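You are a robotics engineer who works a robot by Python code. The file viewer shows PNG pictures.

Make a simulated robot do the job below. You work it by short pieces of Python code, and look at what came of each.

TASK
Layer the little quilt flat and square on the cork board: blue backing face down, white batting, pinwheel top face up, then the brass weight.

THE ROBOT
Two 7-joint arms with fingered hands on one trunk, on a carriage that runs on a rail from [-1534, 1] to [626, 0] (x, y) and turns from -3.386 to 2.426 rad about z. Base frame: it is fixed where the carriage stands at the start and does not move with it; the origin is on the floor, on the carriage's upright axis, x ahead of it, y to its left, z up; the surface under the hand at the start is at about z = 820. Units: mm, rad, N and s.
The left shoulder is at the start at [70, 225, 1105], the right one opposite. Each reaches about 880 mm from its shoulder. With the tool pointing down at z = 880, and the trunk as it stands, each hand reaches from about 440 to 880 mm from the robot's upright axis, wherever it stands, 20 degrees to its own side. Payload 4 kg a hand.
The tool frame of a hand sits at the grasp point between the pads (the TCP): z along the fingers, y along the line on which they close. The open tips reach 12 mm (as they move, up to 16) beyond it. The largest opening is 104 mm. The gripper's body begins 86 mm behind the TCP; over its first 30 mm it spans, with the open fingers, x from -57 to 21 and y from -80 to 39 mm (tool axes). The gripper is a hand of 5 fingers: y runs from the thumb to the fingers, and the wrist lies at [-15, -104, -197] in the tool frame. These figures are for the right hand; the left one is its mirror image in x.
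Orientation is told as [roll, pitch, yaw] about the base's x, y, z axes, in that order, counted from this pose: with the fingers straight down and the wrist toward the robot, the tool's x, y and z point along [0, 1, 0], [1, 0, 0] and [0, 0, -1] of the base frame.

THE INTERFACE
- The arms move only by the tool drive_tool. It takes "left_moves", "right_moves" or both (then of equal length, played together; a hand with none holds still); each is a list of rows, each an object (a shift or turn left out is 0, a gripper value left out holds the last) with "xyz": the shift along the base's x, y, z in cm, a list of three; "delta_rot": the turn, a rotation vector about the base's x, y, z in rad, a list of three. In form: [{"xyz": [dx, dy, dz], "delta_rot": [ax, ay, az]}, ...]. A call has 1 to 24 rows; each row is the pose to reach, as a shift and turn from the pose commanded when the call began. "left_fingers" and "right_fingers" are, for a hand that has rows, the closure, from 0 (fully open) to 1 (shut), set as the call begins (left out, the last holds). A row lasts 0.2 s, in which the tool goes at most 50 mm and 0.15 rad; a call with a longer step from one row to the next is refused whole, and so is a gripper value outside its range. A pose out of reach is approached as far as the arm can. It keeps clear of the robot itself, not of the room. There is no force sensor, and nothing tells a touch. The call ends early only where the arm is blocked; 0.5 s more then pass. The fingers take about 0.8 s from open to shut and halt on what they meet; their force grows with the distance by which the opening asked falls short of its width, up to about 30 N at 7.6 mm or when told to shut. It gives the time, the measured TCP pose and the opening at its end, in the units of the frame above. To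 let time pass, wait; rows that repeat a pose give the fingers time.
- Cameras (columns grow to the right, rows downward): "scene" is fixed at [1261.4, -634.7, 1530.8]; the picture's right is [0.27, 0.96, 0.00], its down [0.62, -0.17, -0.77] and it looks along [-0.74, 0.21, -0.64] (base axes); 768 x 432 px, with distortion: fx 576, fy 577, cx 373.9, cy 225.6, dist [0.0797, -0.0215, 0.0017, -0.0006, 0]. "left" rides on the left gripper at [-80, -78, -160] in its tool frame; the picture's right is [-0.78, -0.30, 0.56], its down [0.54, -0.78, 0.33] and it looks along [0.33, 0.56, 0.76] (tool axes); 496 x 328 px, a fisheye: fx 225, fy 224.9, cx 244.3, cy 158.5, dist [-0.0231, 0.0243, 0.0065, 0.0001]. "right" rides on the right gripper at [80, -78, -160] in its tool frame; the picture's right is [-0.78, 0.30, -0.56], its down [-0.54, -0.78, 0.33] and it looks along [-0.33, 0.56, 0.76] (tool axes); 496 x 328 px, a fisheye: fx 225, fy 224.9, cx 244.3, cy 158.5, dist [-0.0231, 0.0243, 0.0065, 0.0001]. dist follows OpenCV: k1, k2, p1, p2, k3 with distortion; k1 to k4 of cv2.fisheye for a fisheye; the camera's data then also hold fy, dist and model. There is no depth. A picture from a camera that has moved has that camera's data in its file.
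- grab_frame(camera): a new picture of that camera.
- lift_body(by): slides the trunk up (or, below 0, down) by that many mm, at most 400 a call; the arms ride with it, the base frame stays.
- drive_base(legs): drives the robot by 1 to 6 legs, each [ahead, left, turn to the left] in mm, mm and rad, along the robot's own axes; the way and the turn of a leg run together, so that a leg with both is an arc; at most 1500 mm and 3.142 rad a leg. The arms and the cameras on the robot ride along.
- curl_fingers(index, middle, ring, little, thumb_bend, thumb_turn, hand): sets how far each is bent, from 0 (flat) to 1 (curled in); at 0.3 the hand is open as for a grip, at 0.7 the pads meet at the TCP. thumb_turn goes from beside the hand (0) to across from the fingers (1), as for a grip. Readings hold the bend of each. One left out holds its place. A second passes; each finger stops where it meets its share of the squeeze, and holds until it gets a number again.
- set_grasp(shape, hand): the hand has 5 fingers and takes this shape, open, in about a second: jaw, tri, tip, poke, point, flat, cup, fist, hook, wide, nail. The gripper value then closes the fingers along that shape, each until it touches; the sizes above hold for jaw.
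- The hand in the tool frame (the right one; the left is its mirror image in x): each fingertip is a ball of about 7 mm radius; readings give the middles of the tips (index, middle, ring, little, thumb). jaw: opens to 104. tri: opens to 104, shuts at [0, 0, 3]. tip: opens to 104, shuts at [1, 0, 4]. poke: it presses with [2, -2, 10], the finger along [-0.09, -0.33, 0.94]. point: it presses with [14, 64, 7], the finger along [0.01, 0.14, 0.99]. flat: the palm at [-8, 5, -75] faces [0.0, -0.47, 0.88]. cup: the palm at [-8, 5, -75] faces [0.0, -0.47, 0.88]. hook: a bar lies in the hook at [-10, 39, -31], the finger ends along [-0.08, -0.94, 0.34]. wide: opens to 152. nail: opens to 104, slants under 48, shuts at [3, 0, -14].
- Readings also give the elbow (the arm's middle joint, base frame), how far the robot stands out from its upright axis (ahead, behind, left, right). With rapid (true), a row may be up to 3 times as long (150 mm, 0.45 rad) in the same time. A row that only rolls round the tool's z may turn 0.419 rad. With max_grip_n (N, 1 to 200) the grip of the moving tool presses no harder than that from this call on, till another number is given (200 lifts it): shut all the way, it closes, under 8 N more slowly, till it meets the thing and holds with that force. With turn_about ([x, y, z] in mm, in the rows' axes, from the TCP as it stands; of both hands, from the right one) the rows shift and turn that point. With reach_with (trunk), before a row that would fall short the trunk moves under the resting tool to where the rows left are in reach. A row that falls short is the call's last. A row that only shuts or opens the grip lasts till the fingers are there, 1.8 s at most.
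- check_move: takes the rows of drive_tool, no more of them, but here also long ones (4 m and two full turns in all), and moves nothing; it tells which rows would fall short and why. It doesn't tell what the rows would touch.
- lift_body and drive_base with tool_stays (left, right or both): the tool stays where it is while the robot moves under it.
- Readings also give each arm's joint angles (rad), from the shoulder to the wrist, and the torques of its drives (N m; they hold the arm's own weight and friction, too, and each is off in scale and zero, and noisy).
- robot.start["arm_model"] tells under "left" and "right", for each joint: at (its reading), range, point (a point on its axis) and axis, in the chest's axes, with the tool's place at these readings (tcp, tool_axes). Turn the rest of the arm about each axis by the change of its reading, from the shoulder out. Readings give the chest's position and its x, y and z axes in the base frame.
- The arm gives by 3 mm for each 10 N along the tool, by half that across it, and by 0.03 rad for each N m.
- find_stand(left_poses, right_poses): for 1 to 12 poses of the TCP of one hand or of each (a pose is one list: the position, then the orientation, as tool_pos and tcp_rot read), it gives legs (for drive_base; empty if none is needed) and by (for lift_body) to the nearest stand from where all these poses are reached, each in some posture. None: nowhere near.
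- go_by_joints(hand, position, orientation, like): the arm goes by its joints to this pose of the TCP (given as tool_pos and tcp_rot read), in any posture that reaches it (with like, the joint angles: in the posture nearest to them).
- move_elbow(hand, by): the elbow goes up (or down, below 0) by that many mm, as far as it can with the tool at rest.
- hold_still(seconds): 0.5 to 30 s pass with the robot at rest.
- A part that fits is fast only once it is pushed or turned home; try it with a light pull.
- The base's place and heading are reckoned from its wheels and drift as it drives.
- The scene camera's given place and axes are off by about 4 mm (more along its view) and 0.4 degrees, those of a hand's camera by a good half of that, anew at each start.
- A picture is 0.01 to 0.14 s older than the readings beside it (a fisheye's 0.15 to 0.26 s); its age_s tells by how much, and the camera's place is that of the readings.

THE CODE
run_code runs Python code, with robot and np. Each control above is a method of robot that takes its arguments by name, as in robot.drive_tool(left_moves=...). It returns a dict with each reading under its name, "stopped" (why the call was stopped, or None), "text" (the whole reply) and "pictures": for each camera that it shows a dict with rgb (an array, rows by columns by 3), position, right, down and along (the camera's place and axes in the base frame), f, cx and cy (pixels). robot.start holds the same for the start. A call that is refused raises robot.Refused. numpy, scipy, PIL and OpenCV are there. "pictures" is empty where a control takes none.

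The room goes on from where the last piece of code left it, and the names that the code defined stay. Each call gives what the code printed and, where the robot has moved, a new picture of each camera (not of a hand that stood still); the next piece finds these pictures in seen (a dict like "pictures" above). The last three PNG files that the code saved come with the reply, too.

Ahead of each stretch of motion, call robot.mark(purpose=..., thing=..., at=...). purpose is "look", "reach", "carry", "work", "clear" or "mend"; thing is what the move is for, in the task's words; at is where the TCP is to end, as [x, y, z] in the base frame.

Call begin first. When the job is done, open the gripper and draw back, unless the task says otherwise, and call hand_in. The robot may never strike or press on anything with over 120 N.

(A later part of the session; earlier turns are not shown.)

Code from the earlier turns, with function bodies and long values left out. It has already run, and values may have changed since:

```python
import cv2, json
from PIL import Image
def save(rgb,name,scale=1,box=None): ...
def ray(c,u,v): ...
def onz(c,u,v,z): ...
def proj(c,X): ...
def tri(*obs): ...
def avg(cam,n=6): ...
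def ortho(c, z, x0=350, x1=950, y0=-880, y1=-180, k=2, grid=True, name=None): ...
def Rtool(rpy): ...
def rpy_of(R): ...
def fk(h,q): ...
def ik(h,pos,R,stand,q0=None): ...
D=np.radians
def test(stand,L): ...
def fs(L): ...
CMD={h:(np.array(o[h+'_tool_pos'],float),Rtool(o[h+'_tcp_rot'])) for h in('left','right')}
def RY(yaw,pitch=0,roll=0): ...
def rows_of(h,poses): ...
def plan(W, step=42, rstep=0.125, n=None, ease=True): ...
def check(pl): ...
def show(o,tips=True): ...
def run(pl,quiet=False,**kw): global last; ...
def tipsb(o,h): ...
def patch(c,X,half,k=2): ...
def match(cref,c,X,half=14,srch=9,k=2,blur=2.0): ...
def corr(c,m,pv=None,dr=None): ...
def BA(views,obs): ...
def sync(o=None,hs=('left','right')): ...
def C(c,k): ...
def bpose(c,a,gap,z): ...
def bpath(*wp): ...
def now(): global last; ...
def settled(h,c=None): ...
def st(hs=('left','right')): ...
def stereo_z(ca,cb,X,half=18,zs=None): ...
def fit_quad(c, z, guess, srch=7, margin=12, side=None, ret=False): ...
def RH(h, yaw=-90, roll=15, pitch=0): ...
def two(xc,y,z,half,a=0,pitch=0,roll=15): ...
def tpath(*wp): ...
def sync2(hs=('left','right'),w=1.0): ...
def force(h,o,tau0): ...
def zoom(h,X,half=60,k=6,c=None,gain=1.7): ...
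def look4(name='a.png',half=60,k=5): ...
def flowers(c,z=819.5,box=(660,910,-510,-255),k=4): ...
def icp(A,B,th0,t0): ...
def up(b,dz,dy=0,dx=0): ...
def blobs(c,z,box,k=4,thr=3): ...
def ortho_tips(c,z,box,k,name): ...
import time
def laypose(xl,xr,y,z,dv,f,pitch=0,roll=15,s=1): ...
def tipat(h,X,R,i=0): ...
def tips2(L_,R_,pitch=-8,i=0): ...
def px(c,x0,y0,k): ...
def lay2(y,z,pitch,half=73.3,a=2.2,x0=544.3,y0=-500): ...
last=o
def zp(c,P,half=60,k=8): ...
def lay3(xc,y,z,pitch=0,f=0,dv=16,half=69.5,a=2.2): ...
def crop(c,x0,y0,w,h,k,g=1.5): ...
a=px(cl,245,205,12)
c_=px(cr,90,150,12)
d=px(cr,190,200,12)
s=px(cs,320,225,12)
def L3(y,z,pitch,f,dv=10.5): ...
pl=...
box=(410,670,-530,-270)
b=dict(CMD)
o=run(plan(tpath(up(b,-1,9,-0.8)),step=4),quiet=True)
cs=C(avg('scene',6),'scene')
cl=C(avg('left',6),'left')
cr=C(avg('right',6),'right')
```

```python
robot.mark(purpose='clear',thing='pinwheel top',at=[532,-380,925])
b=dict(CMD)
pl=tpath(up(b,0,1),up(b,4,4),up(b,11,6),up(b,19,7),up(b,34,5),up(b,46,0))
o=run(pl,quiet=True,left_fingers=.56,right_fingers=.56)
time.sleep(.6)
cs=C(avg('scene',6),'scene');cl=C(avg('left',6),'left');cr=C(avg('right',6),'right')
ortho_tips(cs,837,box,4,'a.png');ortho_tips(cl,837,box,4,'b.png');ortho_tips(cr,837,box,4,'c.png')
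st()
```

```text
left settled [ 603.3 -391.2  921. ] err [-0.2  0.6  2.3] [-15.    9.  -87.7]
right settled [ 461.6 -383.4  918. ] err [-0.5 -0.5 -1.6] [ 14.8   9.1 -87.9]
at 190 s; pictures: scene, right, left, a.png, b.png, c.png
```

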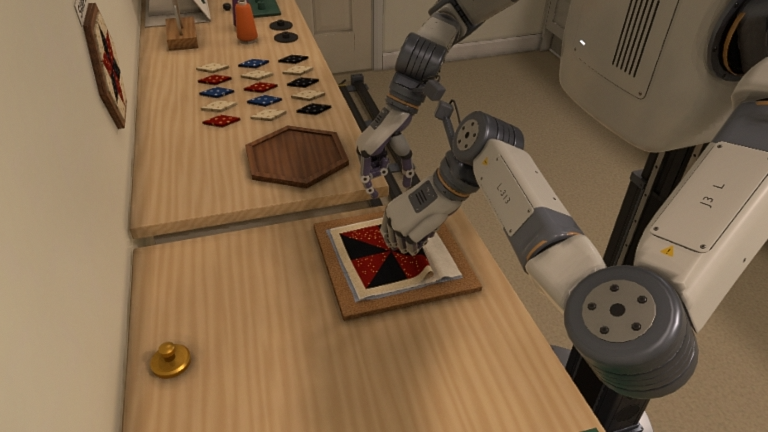

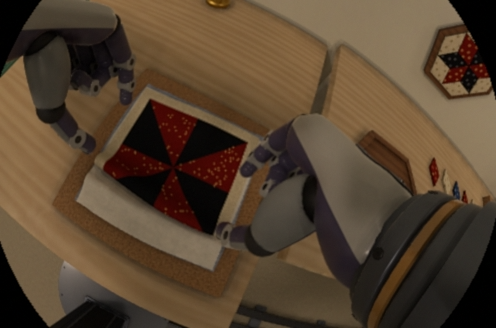

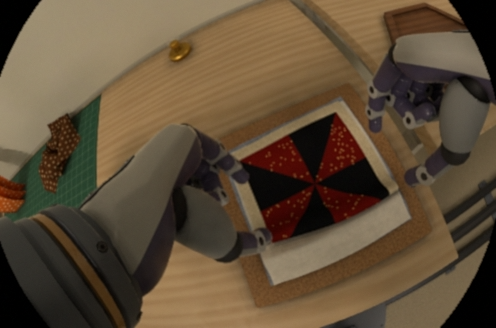

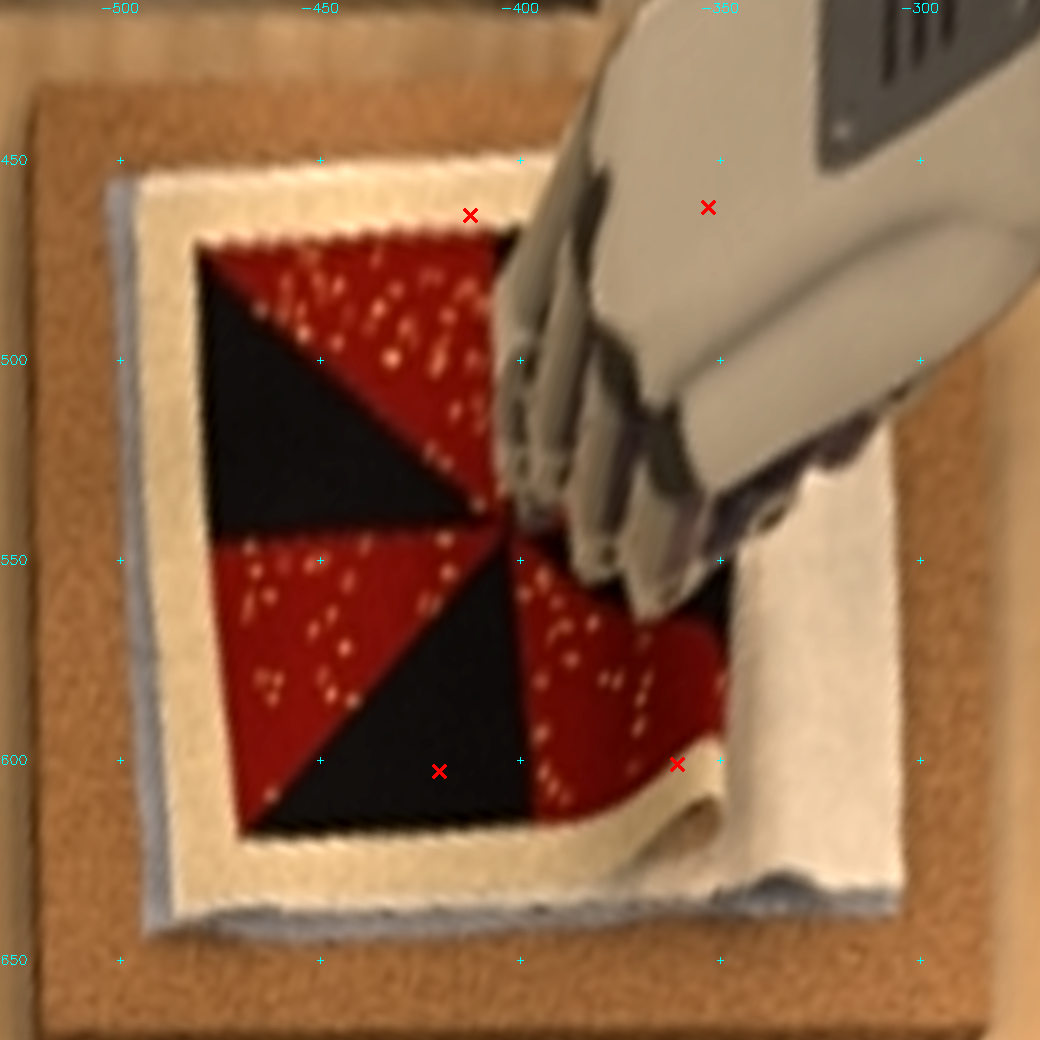

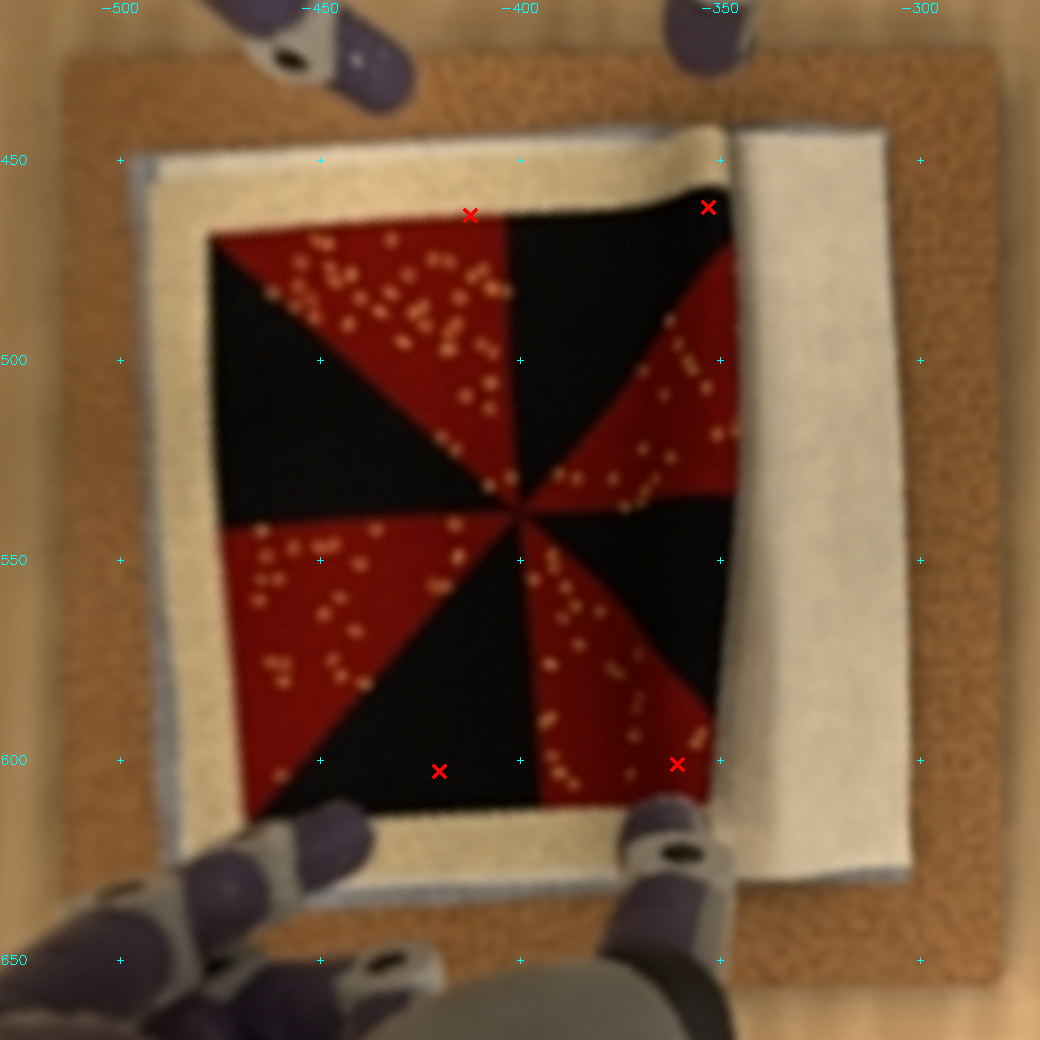

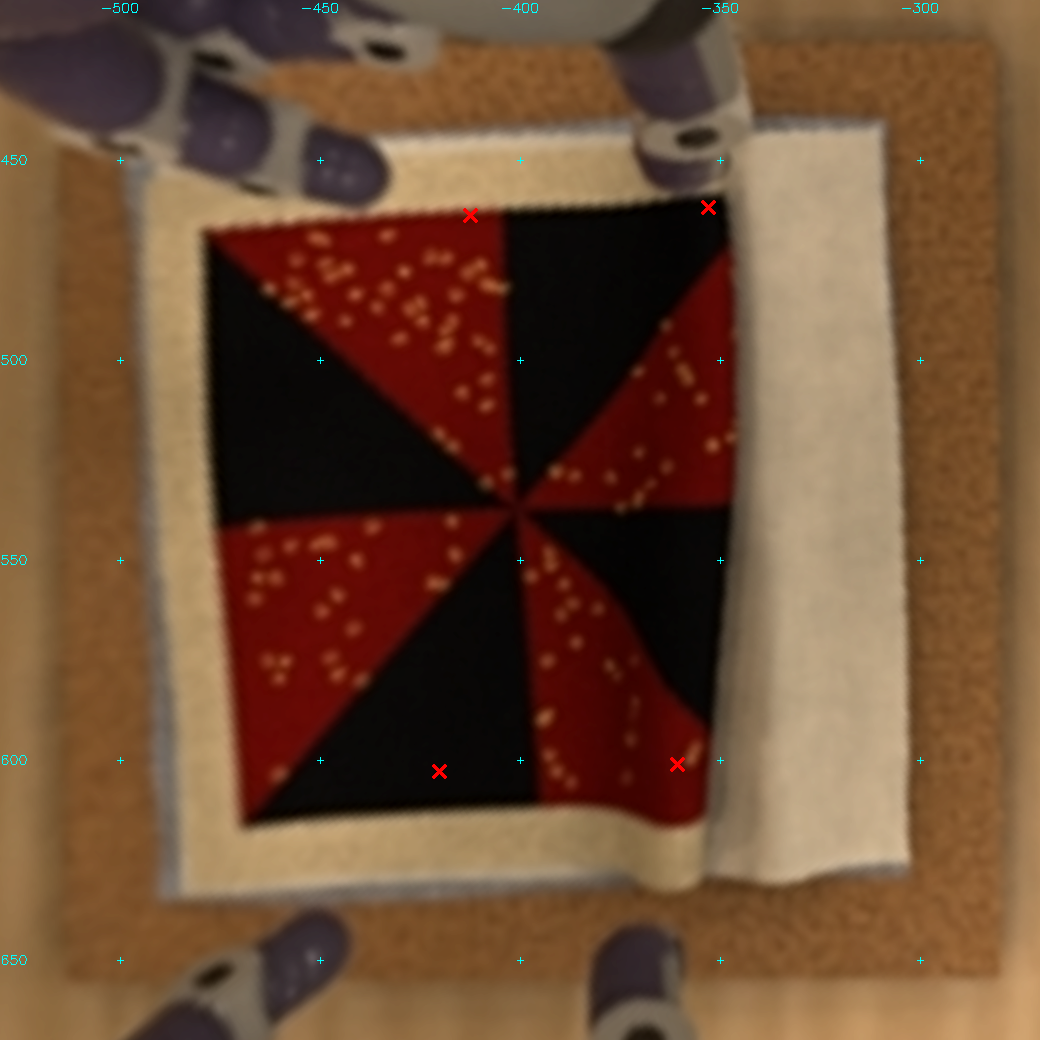

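```python
cs=C(avg('scene',12),'scene')
Image.fromarray(crop(cs,395,250,60,45,20,1.3)).save('a.png')
Image.fromarray(np.concatenate([crop(cl,250,165,170,110,7),crop(cr,70,150,170,110,7)],0)).save('b.png')
# side elevation of the left end: scene picture mapped on the plane of the top's left edge
def elev(c,xf,y0,y1,z0,z1,k,name):
    ys=y0+(np.arange(int((y1-y0)*k))+.5)/k;zs=z1-(np.arange(int((z1-z0)*k))+.5)/k
    Y,Z=np.meshgrid(ys,zs);X=xf(Y)
    uv=proj(c,np.stack([X.ravel(),Y.ravel(),Z.ravel()],-1)).reshape(Y.shape+(2,)).astype(np.float32)
    im=np.ascontiguousarray((cv2.remap(np.asarray(c['rgb']).astype(np.float32),uv[...,0],uv[...,1],cv2.INTER_CUBIC)*1.3).clip(0,255).astype(np.uint8))
    for y in range(int(np.ceil(y0/10))*10,int(y1),10):
        cv2.putText(im,str(y),(int((y-y0)*k)-18,12),0,.4,(0,255,255),1)
        for z in range(int(np.ceil(z0/10))*10,int(z1),10):cv2.drawMarker(im,(int((y-y0)*k),int((z1-z)*k)),(0,255,255),0,5,1)
    for z in range(int(np.ceil(z0/10))*10,int(z1),10):cv2.putText(im,str(z),(0,int((z1-z)*k)+4),0,.4,(0,255,255),1)
    Image.fromarray(im).save(name)
elev(cs,lambda y:629-(y+400)*np.tan(D(2.8)),-420,-290,815,885,10,'c.png')
```

```text
at 190 s; pictures: a.png, b.png, c.png
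```

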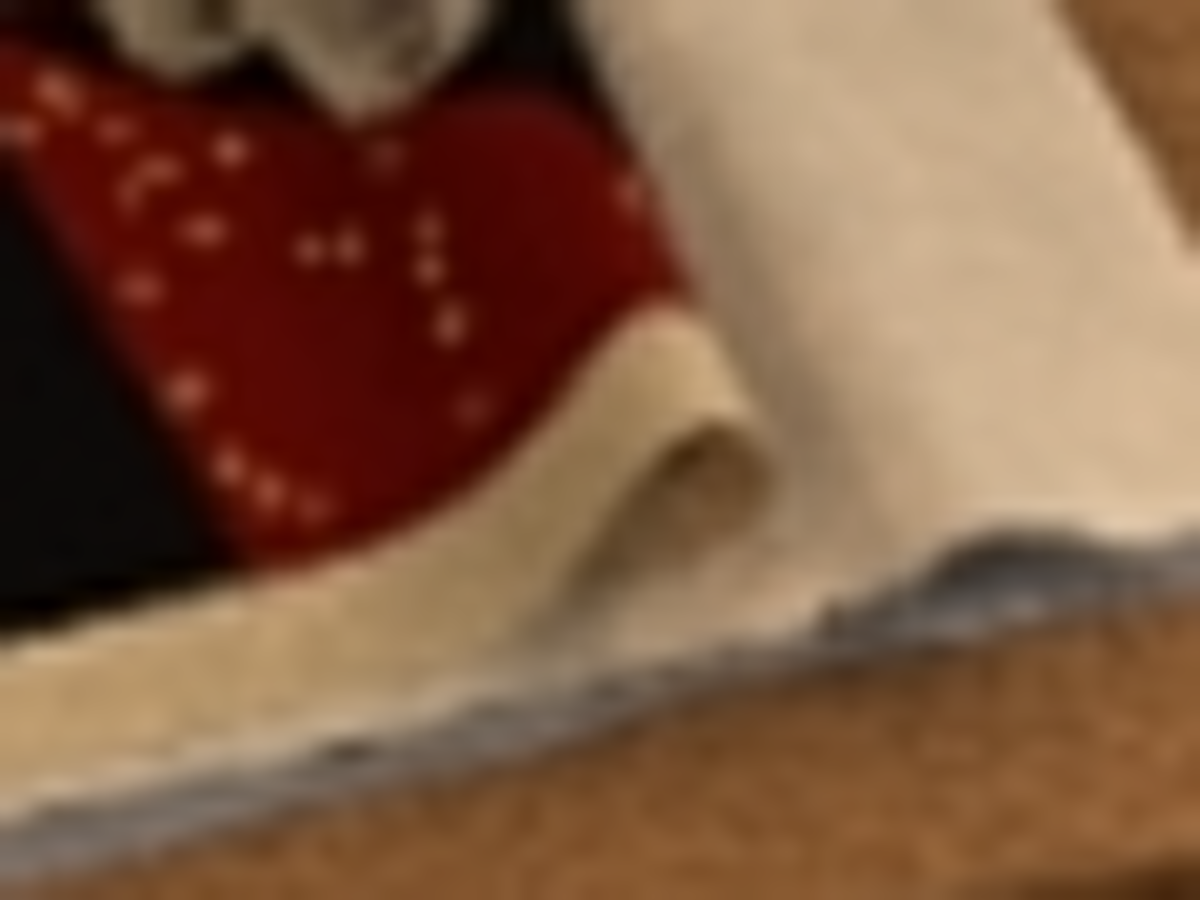

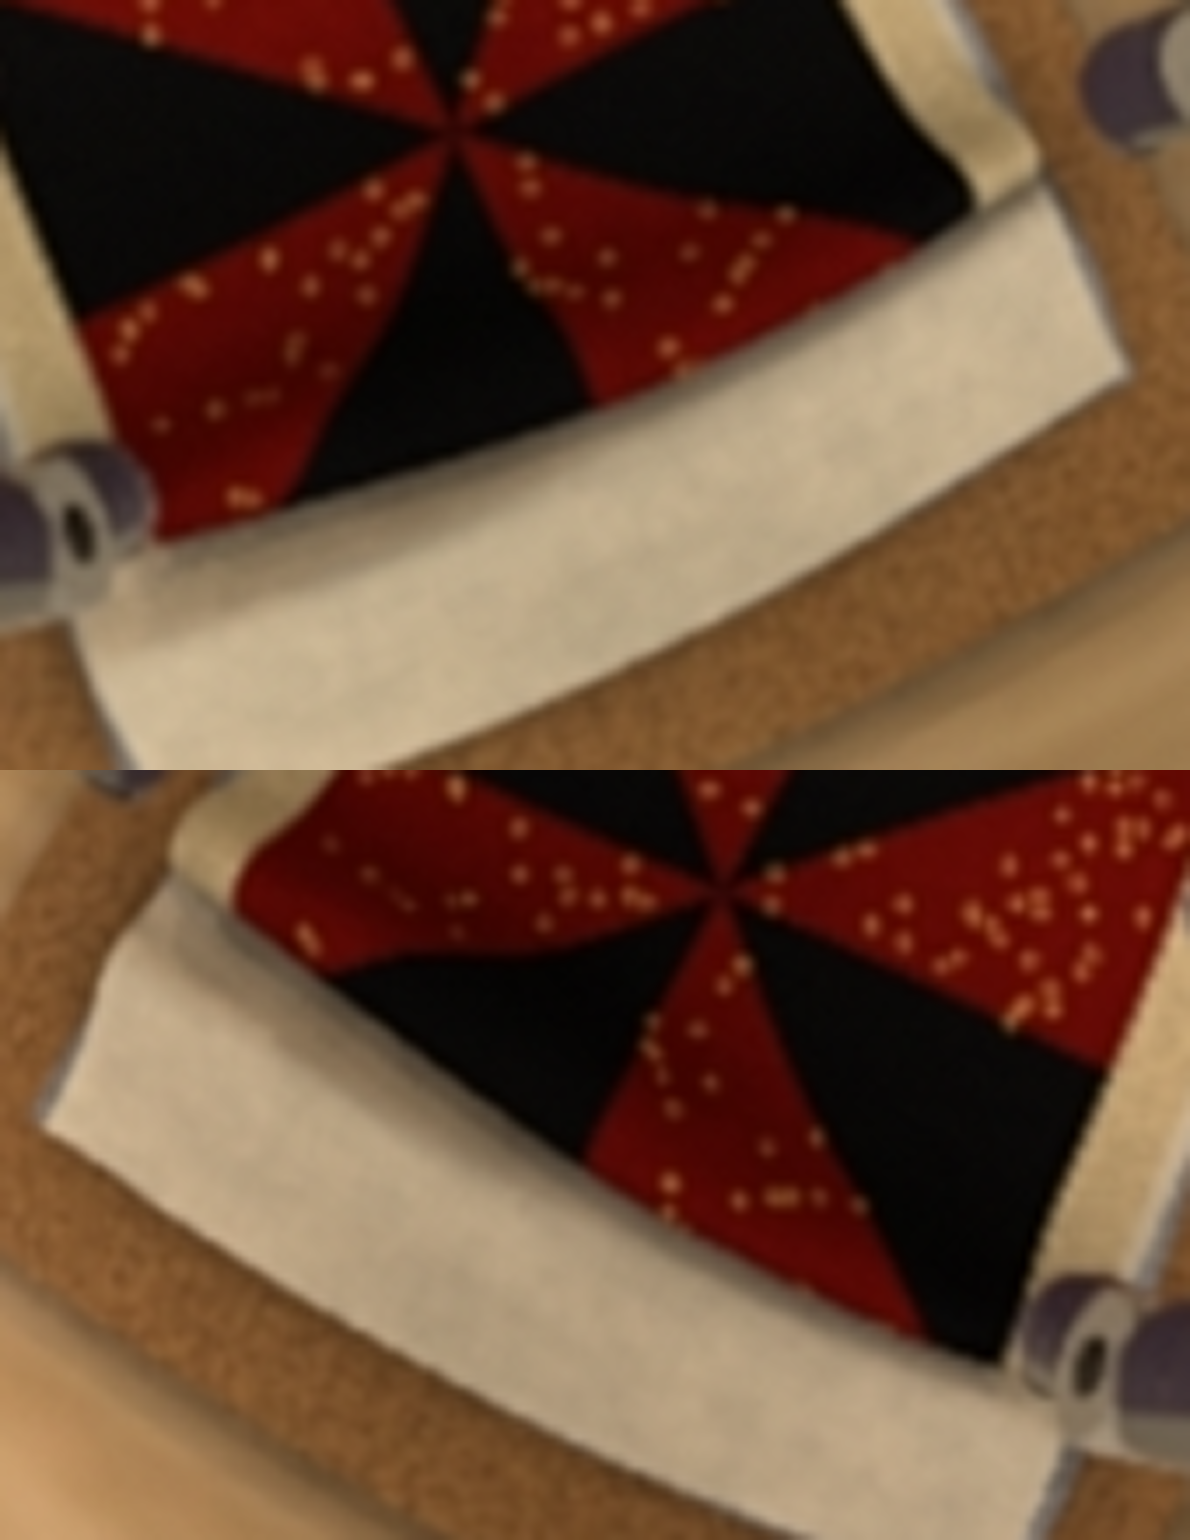

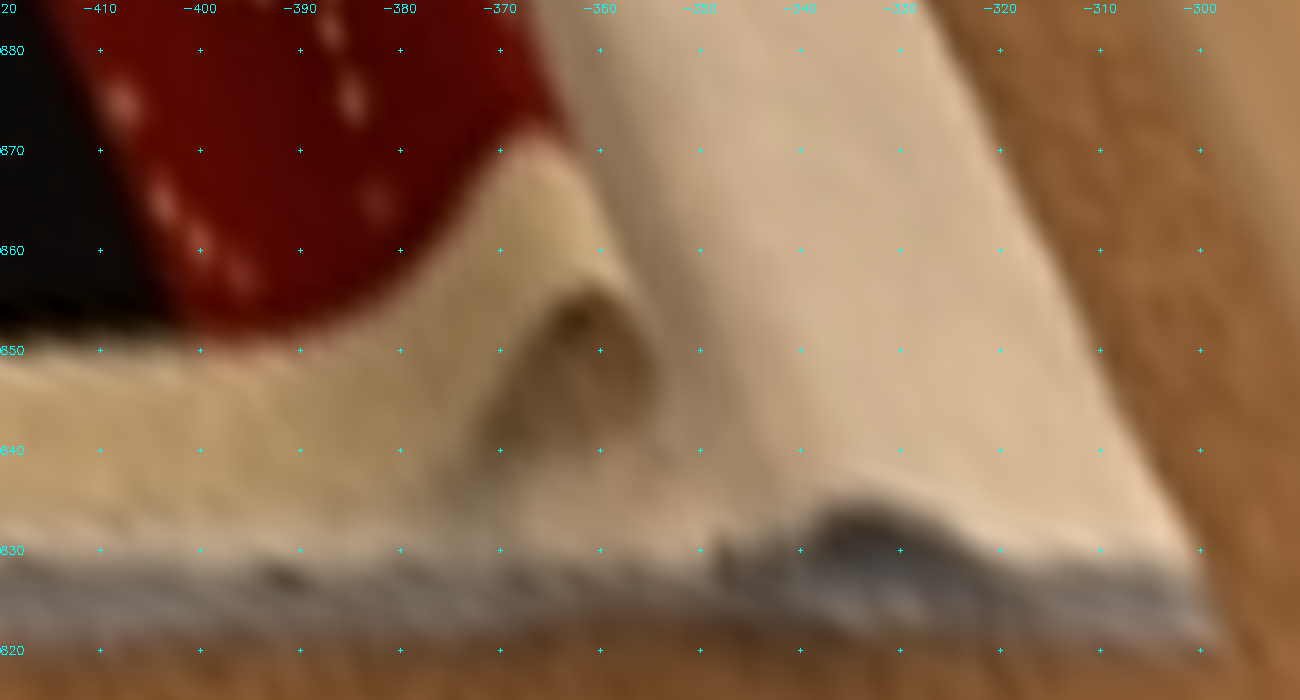

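```python
print(last['left_fingertips'],last['right_fingertips'])
RS=RH('left',-88,55,0);RA=RH('right',-88,15,0)
Wl=[tipat('left',[630,-400,912],RH('left',-88,28,-5)),tipat('left',[650,-366,880],RH('left',-88,50,0)),tipat('left',[648,-362,851],RS)]
Wr=[(np.array([495,-400,910.]),RH('right',-88,15,-6)),(np.array([540,-424,880.]),RA),(np.array([545,-426,856.]),RA)]
pl=plan({'left':Wl,'right':Wr},step=22,rstep=.09)
print(len(pl['left']));check(pl)
pl2=plan({'left':Wl+[tipat('left',[612,-362,851],RS),tipat('left',[600,-295,865],RS)]},step=30,rstep=.12);check(pl2)
for nm,q in [('little pip',[45,25,-55]),('palm side',[58,10,-90]),('ring',[28,25,-45]),('cam',[-80,-78,-160]),('wrist',[15,-104,-197])]:print(nm,(Wl[-1][0]+RS@q).round())
```

```text
[[-0.4, 29.8, 4.6], [8.2, -4.9, -47.3], [25.4, -6.7, -54.8], [36.4, -9.1, -63.0], [-0.4, -30.7, 2.6]] [[0.2, 29.9, 3.6], [-8.5, -4.1, -46.8], [-25.5, -6.9, -55.1], [-36.6, -7.6, -62.2], [0.4, -30.4, 3.7]]
11
little pip [ 723. -355.  848.]
palm side [ 758. -338.  857.]
ring [ 705. -355.  856.]
cam [ 733. -251. 1011.]
wrist [ 817. -222.  954.]
at 190 s; pictures: scene
```

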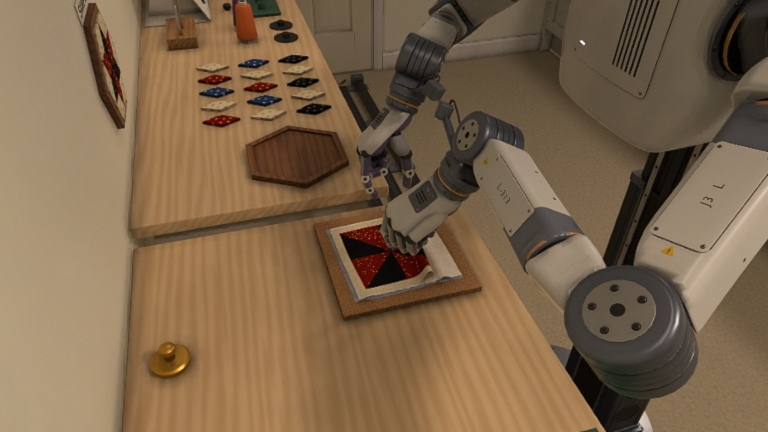

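```python
print(check(pl));print(check(pl2))
RS2=RH('left',-88,62,0)
print(check(plan({'left':Wl[:2]+[tipat('left',[648,-362,851],RS2),tipat('left',[612,-362,851],RS2),tipat('left',[600,-295,865],RS2)]},step=30,rstep=.12)))
```

```text
every row is in reach
left fingertips at the last pose, as now bent (base frame): [[648.0, -362.0, 851.0], [694.0, -327.0, 874.0], [711.0, -323.0, 865.0], [723.0, -321.0, 860.0], [648.0, -301.0, 852.0]]
right fingertips at the last pose, as now bent (base frame): [[547.0, -456.0, 852.0], [525.0, -423.0, 899.0], [506.0, -421.0, 903.0], [494.0, -420.0, 907.0], [545.0, -395.0, 853.0]]
every row is in reach
left fingertips at the last pose, as now bent (base frame): [[600.0, -295.0, 865.0], [646.0, -260.0, 888.0], [663.0, -256.0, 879.0], [675.0, -254.0, 874.0], [600.0, -234.0, 866.0]]
every row is in reach
left fingertips at the last pose, as now bent (base frame): [[600.0, -296.0, 865.0], [649.0, -260.0, 882.0], [664.0, -256.0, 871.0], [675.0, -254.0, 865.0], [600.0, -234.0, 866.0]]
at 190 s; pictures: scene
```

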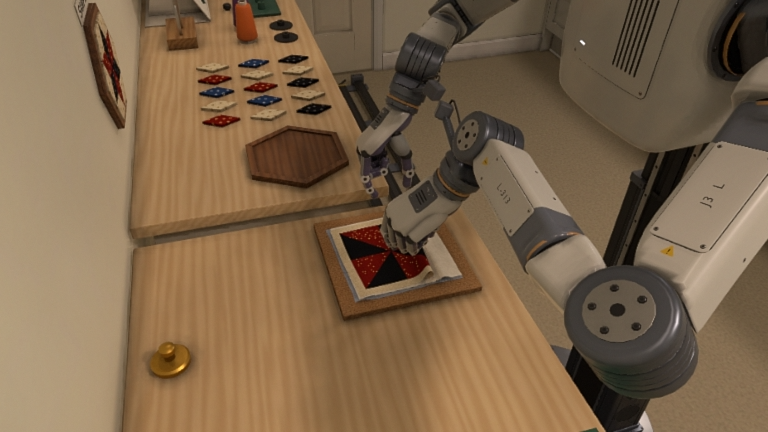

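```python
RS=RS2
robot.mark(purpose='mend',thing='pinwheel top',at=[648,-332,853])
Wl=[tipat('left',[630,-400,912],RH('left',-88,30,-5)),tipat('left',[651,-366,880],RH('left',-88,56,0)),tipat('left',[646,-362,851],RS)]
Wr=[(np.array([495,-400,910.]),RH('right',-88,15,-6)),(np.array([540,-424,880.]),RA),(np.array([545,-426,855.]),RA)]
o=run(plan({'left':Wl,'right':Wr},step=20,rstep=.09),quiet=True)
time.sleep(.4)
tr=np.array(o['right_joint torques']);tl=np.array(o['left_joint torques'])
cs=C(avg('scene',6),'scene');cl=C(avg('left',6),'left');cr=C(avg('right',6),'right')
P=np.array([630,-362,850.])
Image.fromarray(np.concatenate([zoom('left',P,45,10,cl),zoom('right',P,45,10,cr)],1)).save('a.png')
st()
def tipw(h,i=0):
    p,R=settled(h);return (p+R@np.array(last[h+'_fingertips'][i])).round(1)
print(tipw('left'),tipw('right'),tipw('right',4))
```

```text
left settled [ 652.5 -331.7  854.9] err [3.2 0.4 2. ] [-62.3   0.4 -88.1]
right settled [ 545.7 -427.1  855.6] err [ 0.7 -1.1  0.6] [ 15.3   0.2 -88. ]
[ 649.2 -361.6  852.8] [ 547.8 -456.9  852.1] [ 546.  -396.7  852.2]
at 193 s; pictures: scene, right, left, a.png
```

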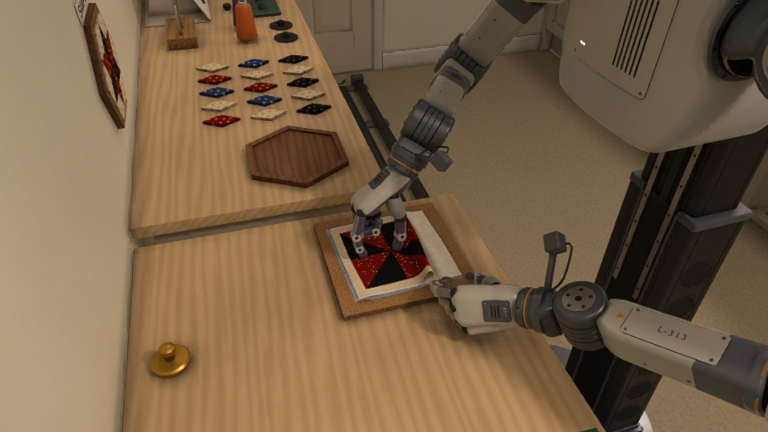

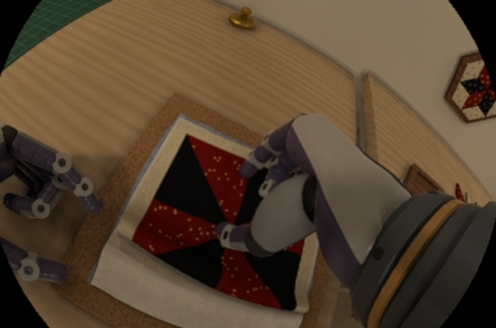

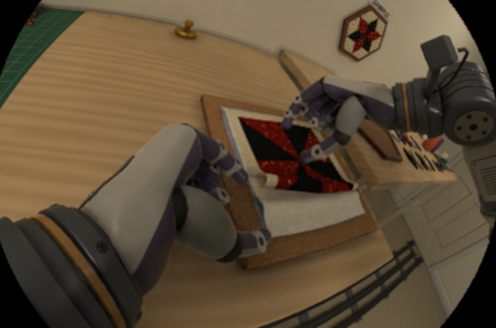

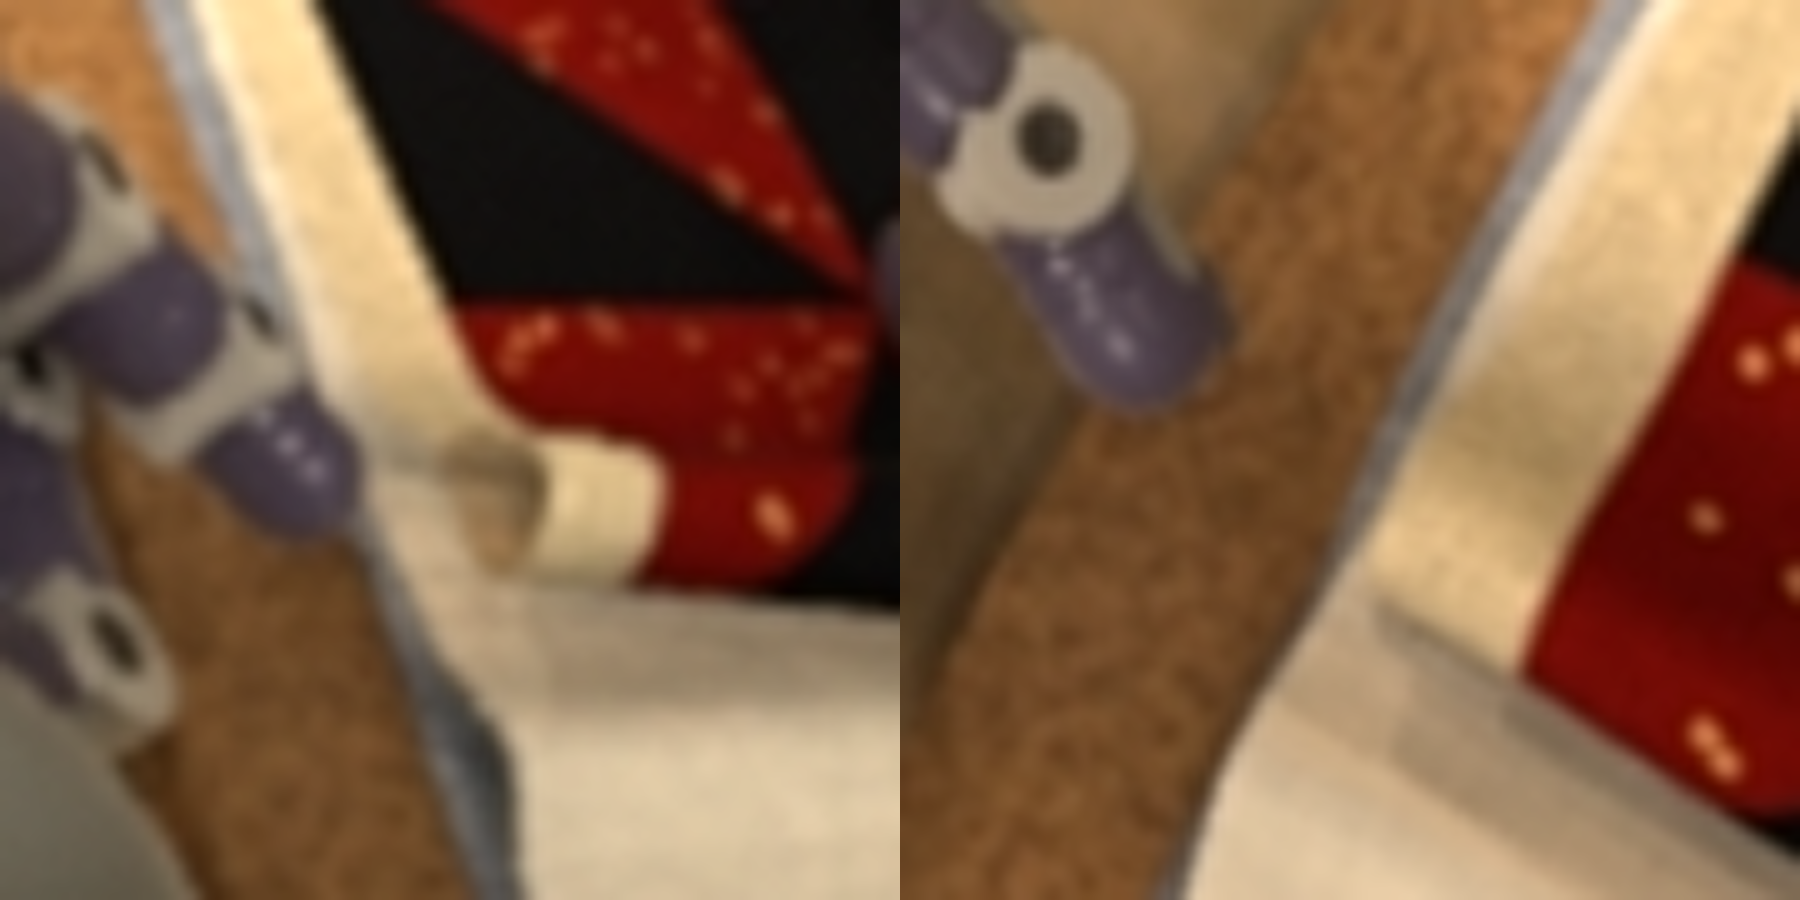

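```python
fl=zp(cl,P,45,10);fr=zp(cr,P,45,10)
for n,a,b in [('tip',(305,480),(250,340)),('front edge',(530,578),(470,590)),('front border',(640,575),(620,675)),('dot',(773,515),(815,748)),('dotA',(735,437),(805,517)),('mid',(452,308),(838,258))]:
    print(n,tri(fl(*a),fr(*b)))
elev(cl,lambda y:624+0*y,-400,-320,825,875,12,'b.png')
elev(cs,lambda y:624+0*y,-400,-320,825,875,12,'c.png')
ortho_tips(cr,851,(590,680,-410,-310),10,'a.png')
```

```text
tip (array([ 649.6, -359.9,  850.3]), [1.4, 1.4])
front edge (array([ 624. , -352.2,  845.7]), [1.7, 1.7])
front border (array([ 609.9, -352.5,  845.7]), [1.7, 1.7])
dot (array([ 593.3, -355.6,  851.2]), [0.8, 0.8])
dotA (array([ 599.5, -367.1,  855.5]), [5.1, 5.1])
mid (array([ 612.4, -395.3,  835.6]), [1.4, 1.4])
at 193 s; pictures: b.png, c.png, a.png
```

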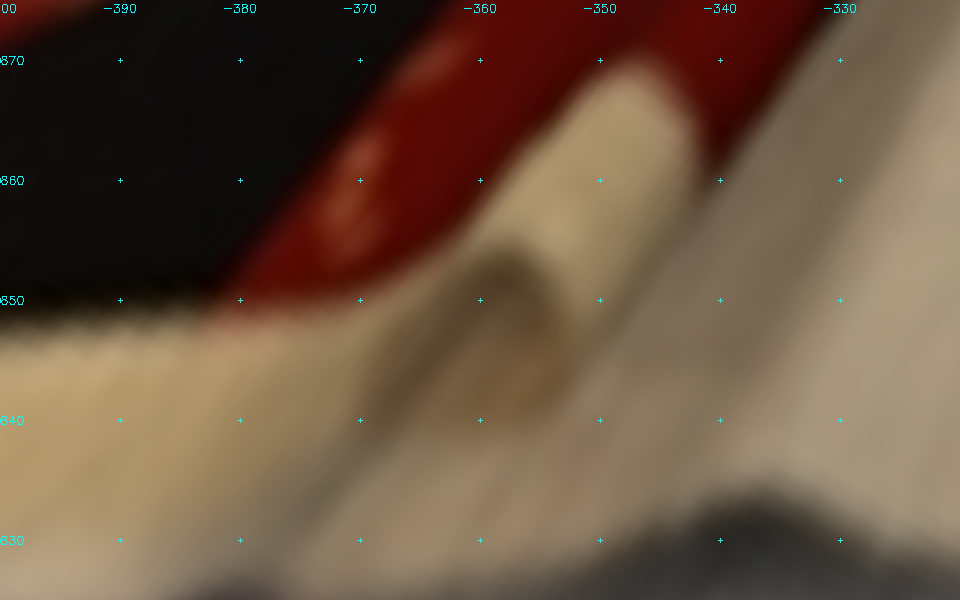

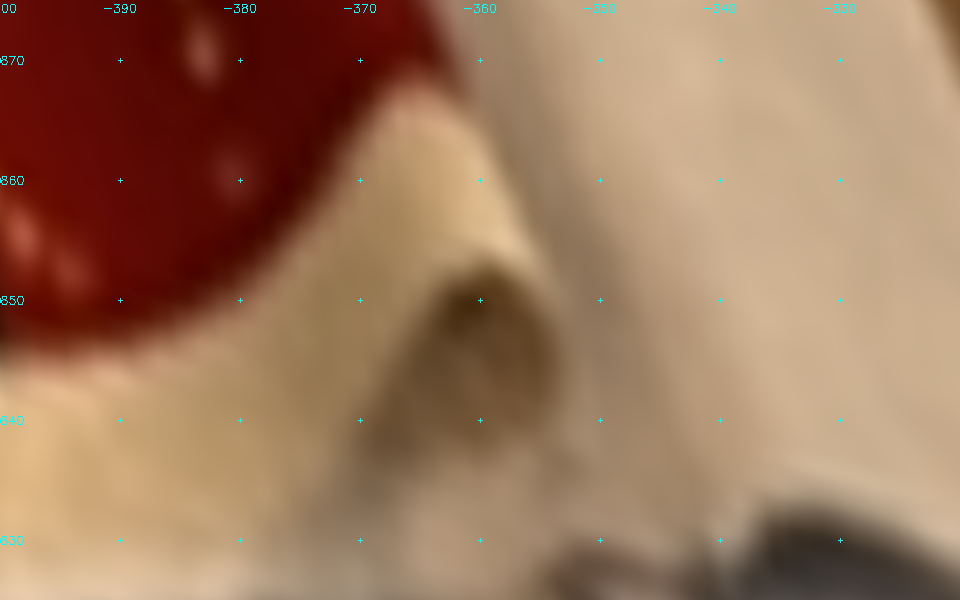

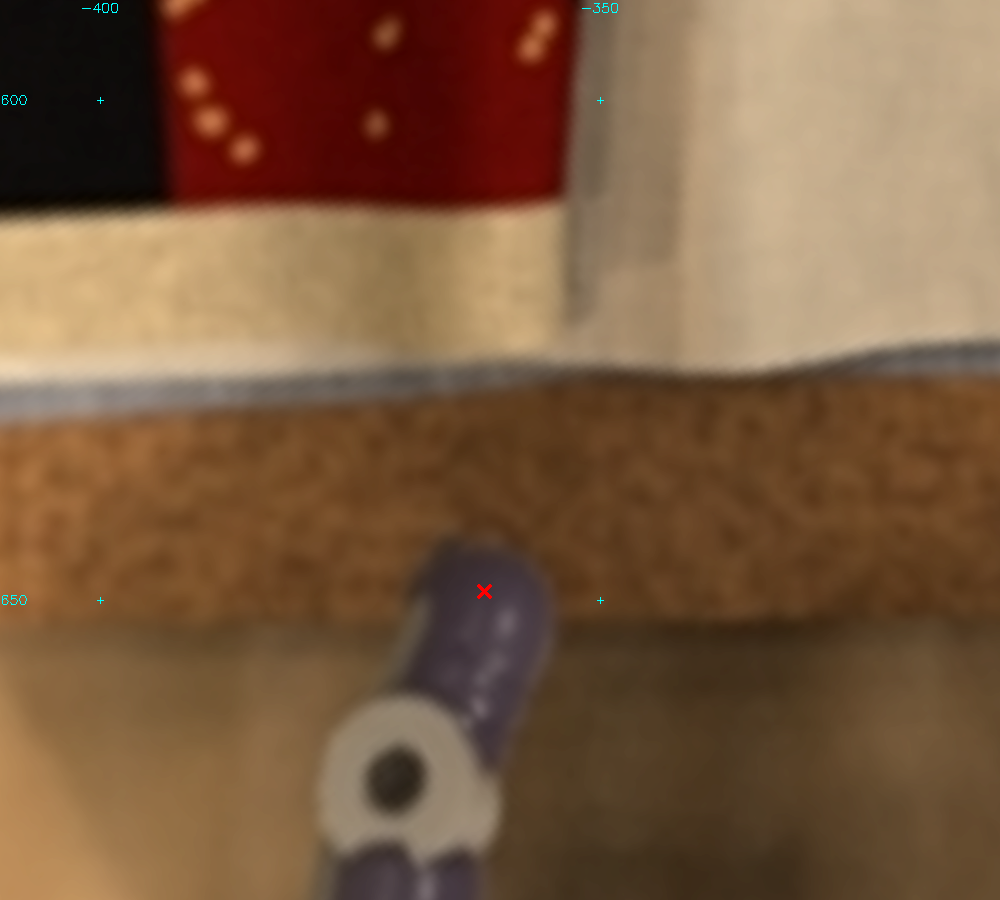

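```python
robot.mark(purpose='mend',thing='pinwheel top',at=[615,-328,848])
o=run(plan({'left':[tipat('left',[638,-362,848],RS),tipat('left',[633,-362,846.3],RS)],'right':[(np.array([545,-426,848.]),RA),(np.array([545,-426,843.]),RA)]},step=4),quiet=True)
print(force('right',o,tr),o['right_fingertips'][0],o['right_fingertips'][4],o['right_tool_pos'])
st();print(tipw('left'))
cl=C(avg('left',4),'left');cr=C(avg('right',4),'right')
P=np.array([625,-360,847.])
Image.fromarray(np.concatenate([zoom('left',P,45,10,cl),zoom('right',P,45,10,cr)],1)).save('a.png')
```

```text
(array([-2. ,  1.2,  7.2]), array([ 0.6,  0.6,  0.5, -0.3,  0.3,  0. , -0.1])) [0.2, 29.9, 3.6] [0.4, -30.4, 3.7] [544.4, -426.5, 845.4]
left settled [ 635.6 -331.4  848.7] err [-0.6  0.6  0.6] [-62.2   0.3 -88.1]
right settled [ 546.8 -425.7  846.1] err [1.8 0.3 3.1] [ 15.4   0.  -88. ]
[ 632.3 -361.3  846.8]
at 194 s; pictures: scene, right, left, a.png
```

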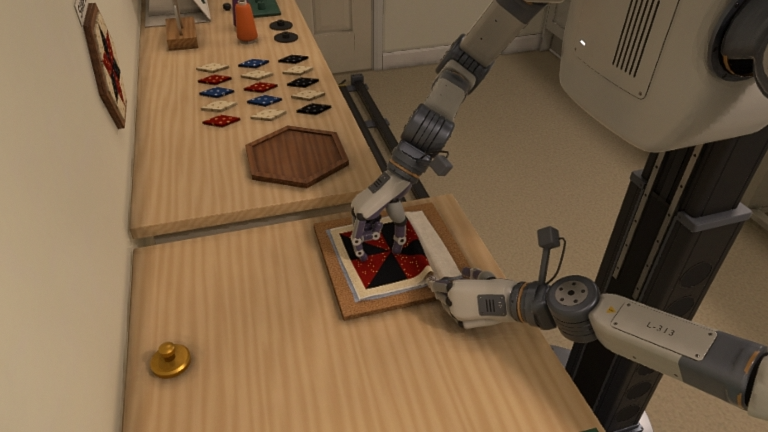

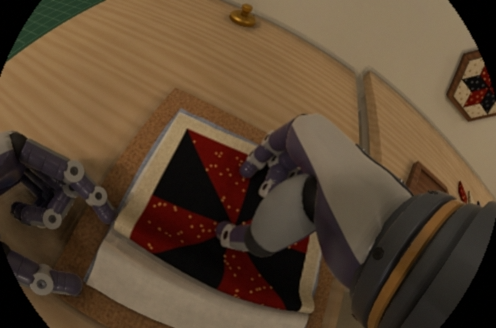

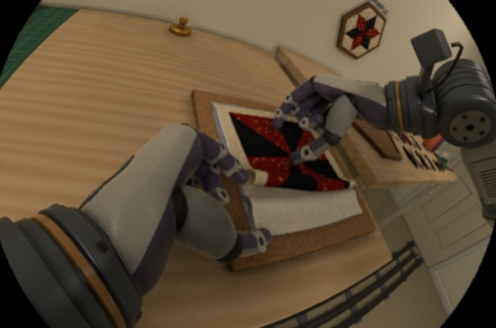

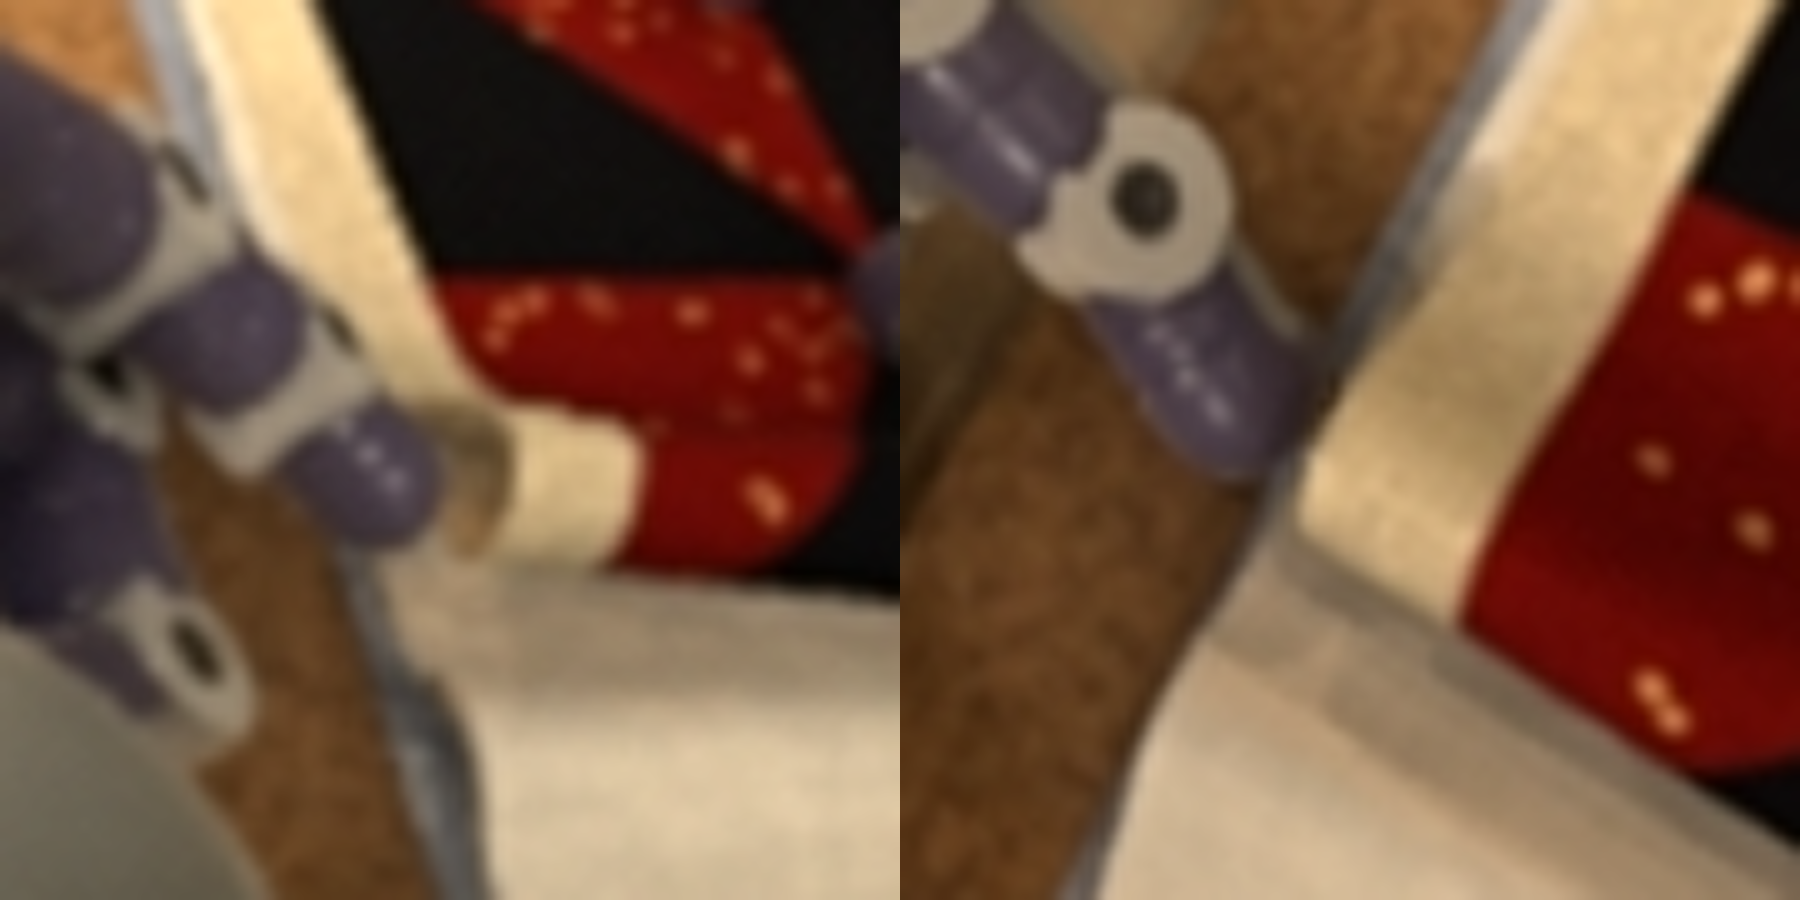

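```python
o=run(plan({'left':[tipat('left',[623,-361.7,846],RS),tipat('left',[611,-357,846],RS)]},step=5),quiet=True)
st();print(tipw('left'))
cl=C(avg('left',4),'left');cr=C(avg('right',4),'right')
P=np.array([615,-355,847.])
Image.fromarray(np.concatenate([zoom('left',P,45,10,cl),zoom('right',P,45,10,cr)],1)).save('a.png')
```

```text
left settled [ 615.6 -327.7  849.9] err [ 1.4 -0.6  2.1] [-62.2   0.3 -88. ]
right settled [ 546.9 -425.7  846.2] err [1.9 0.3 3.2] [ 15.4  -0.1 -88. ]
[ 612.4 -357.6  847.9]
at 196 s; pictures: scene, left, a.png
```

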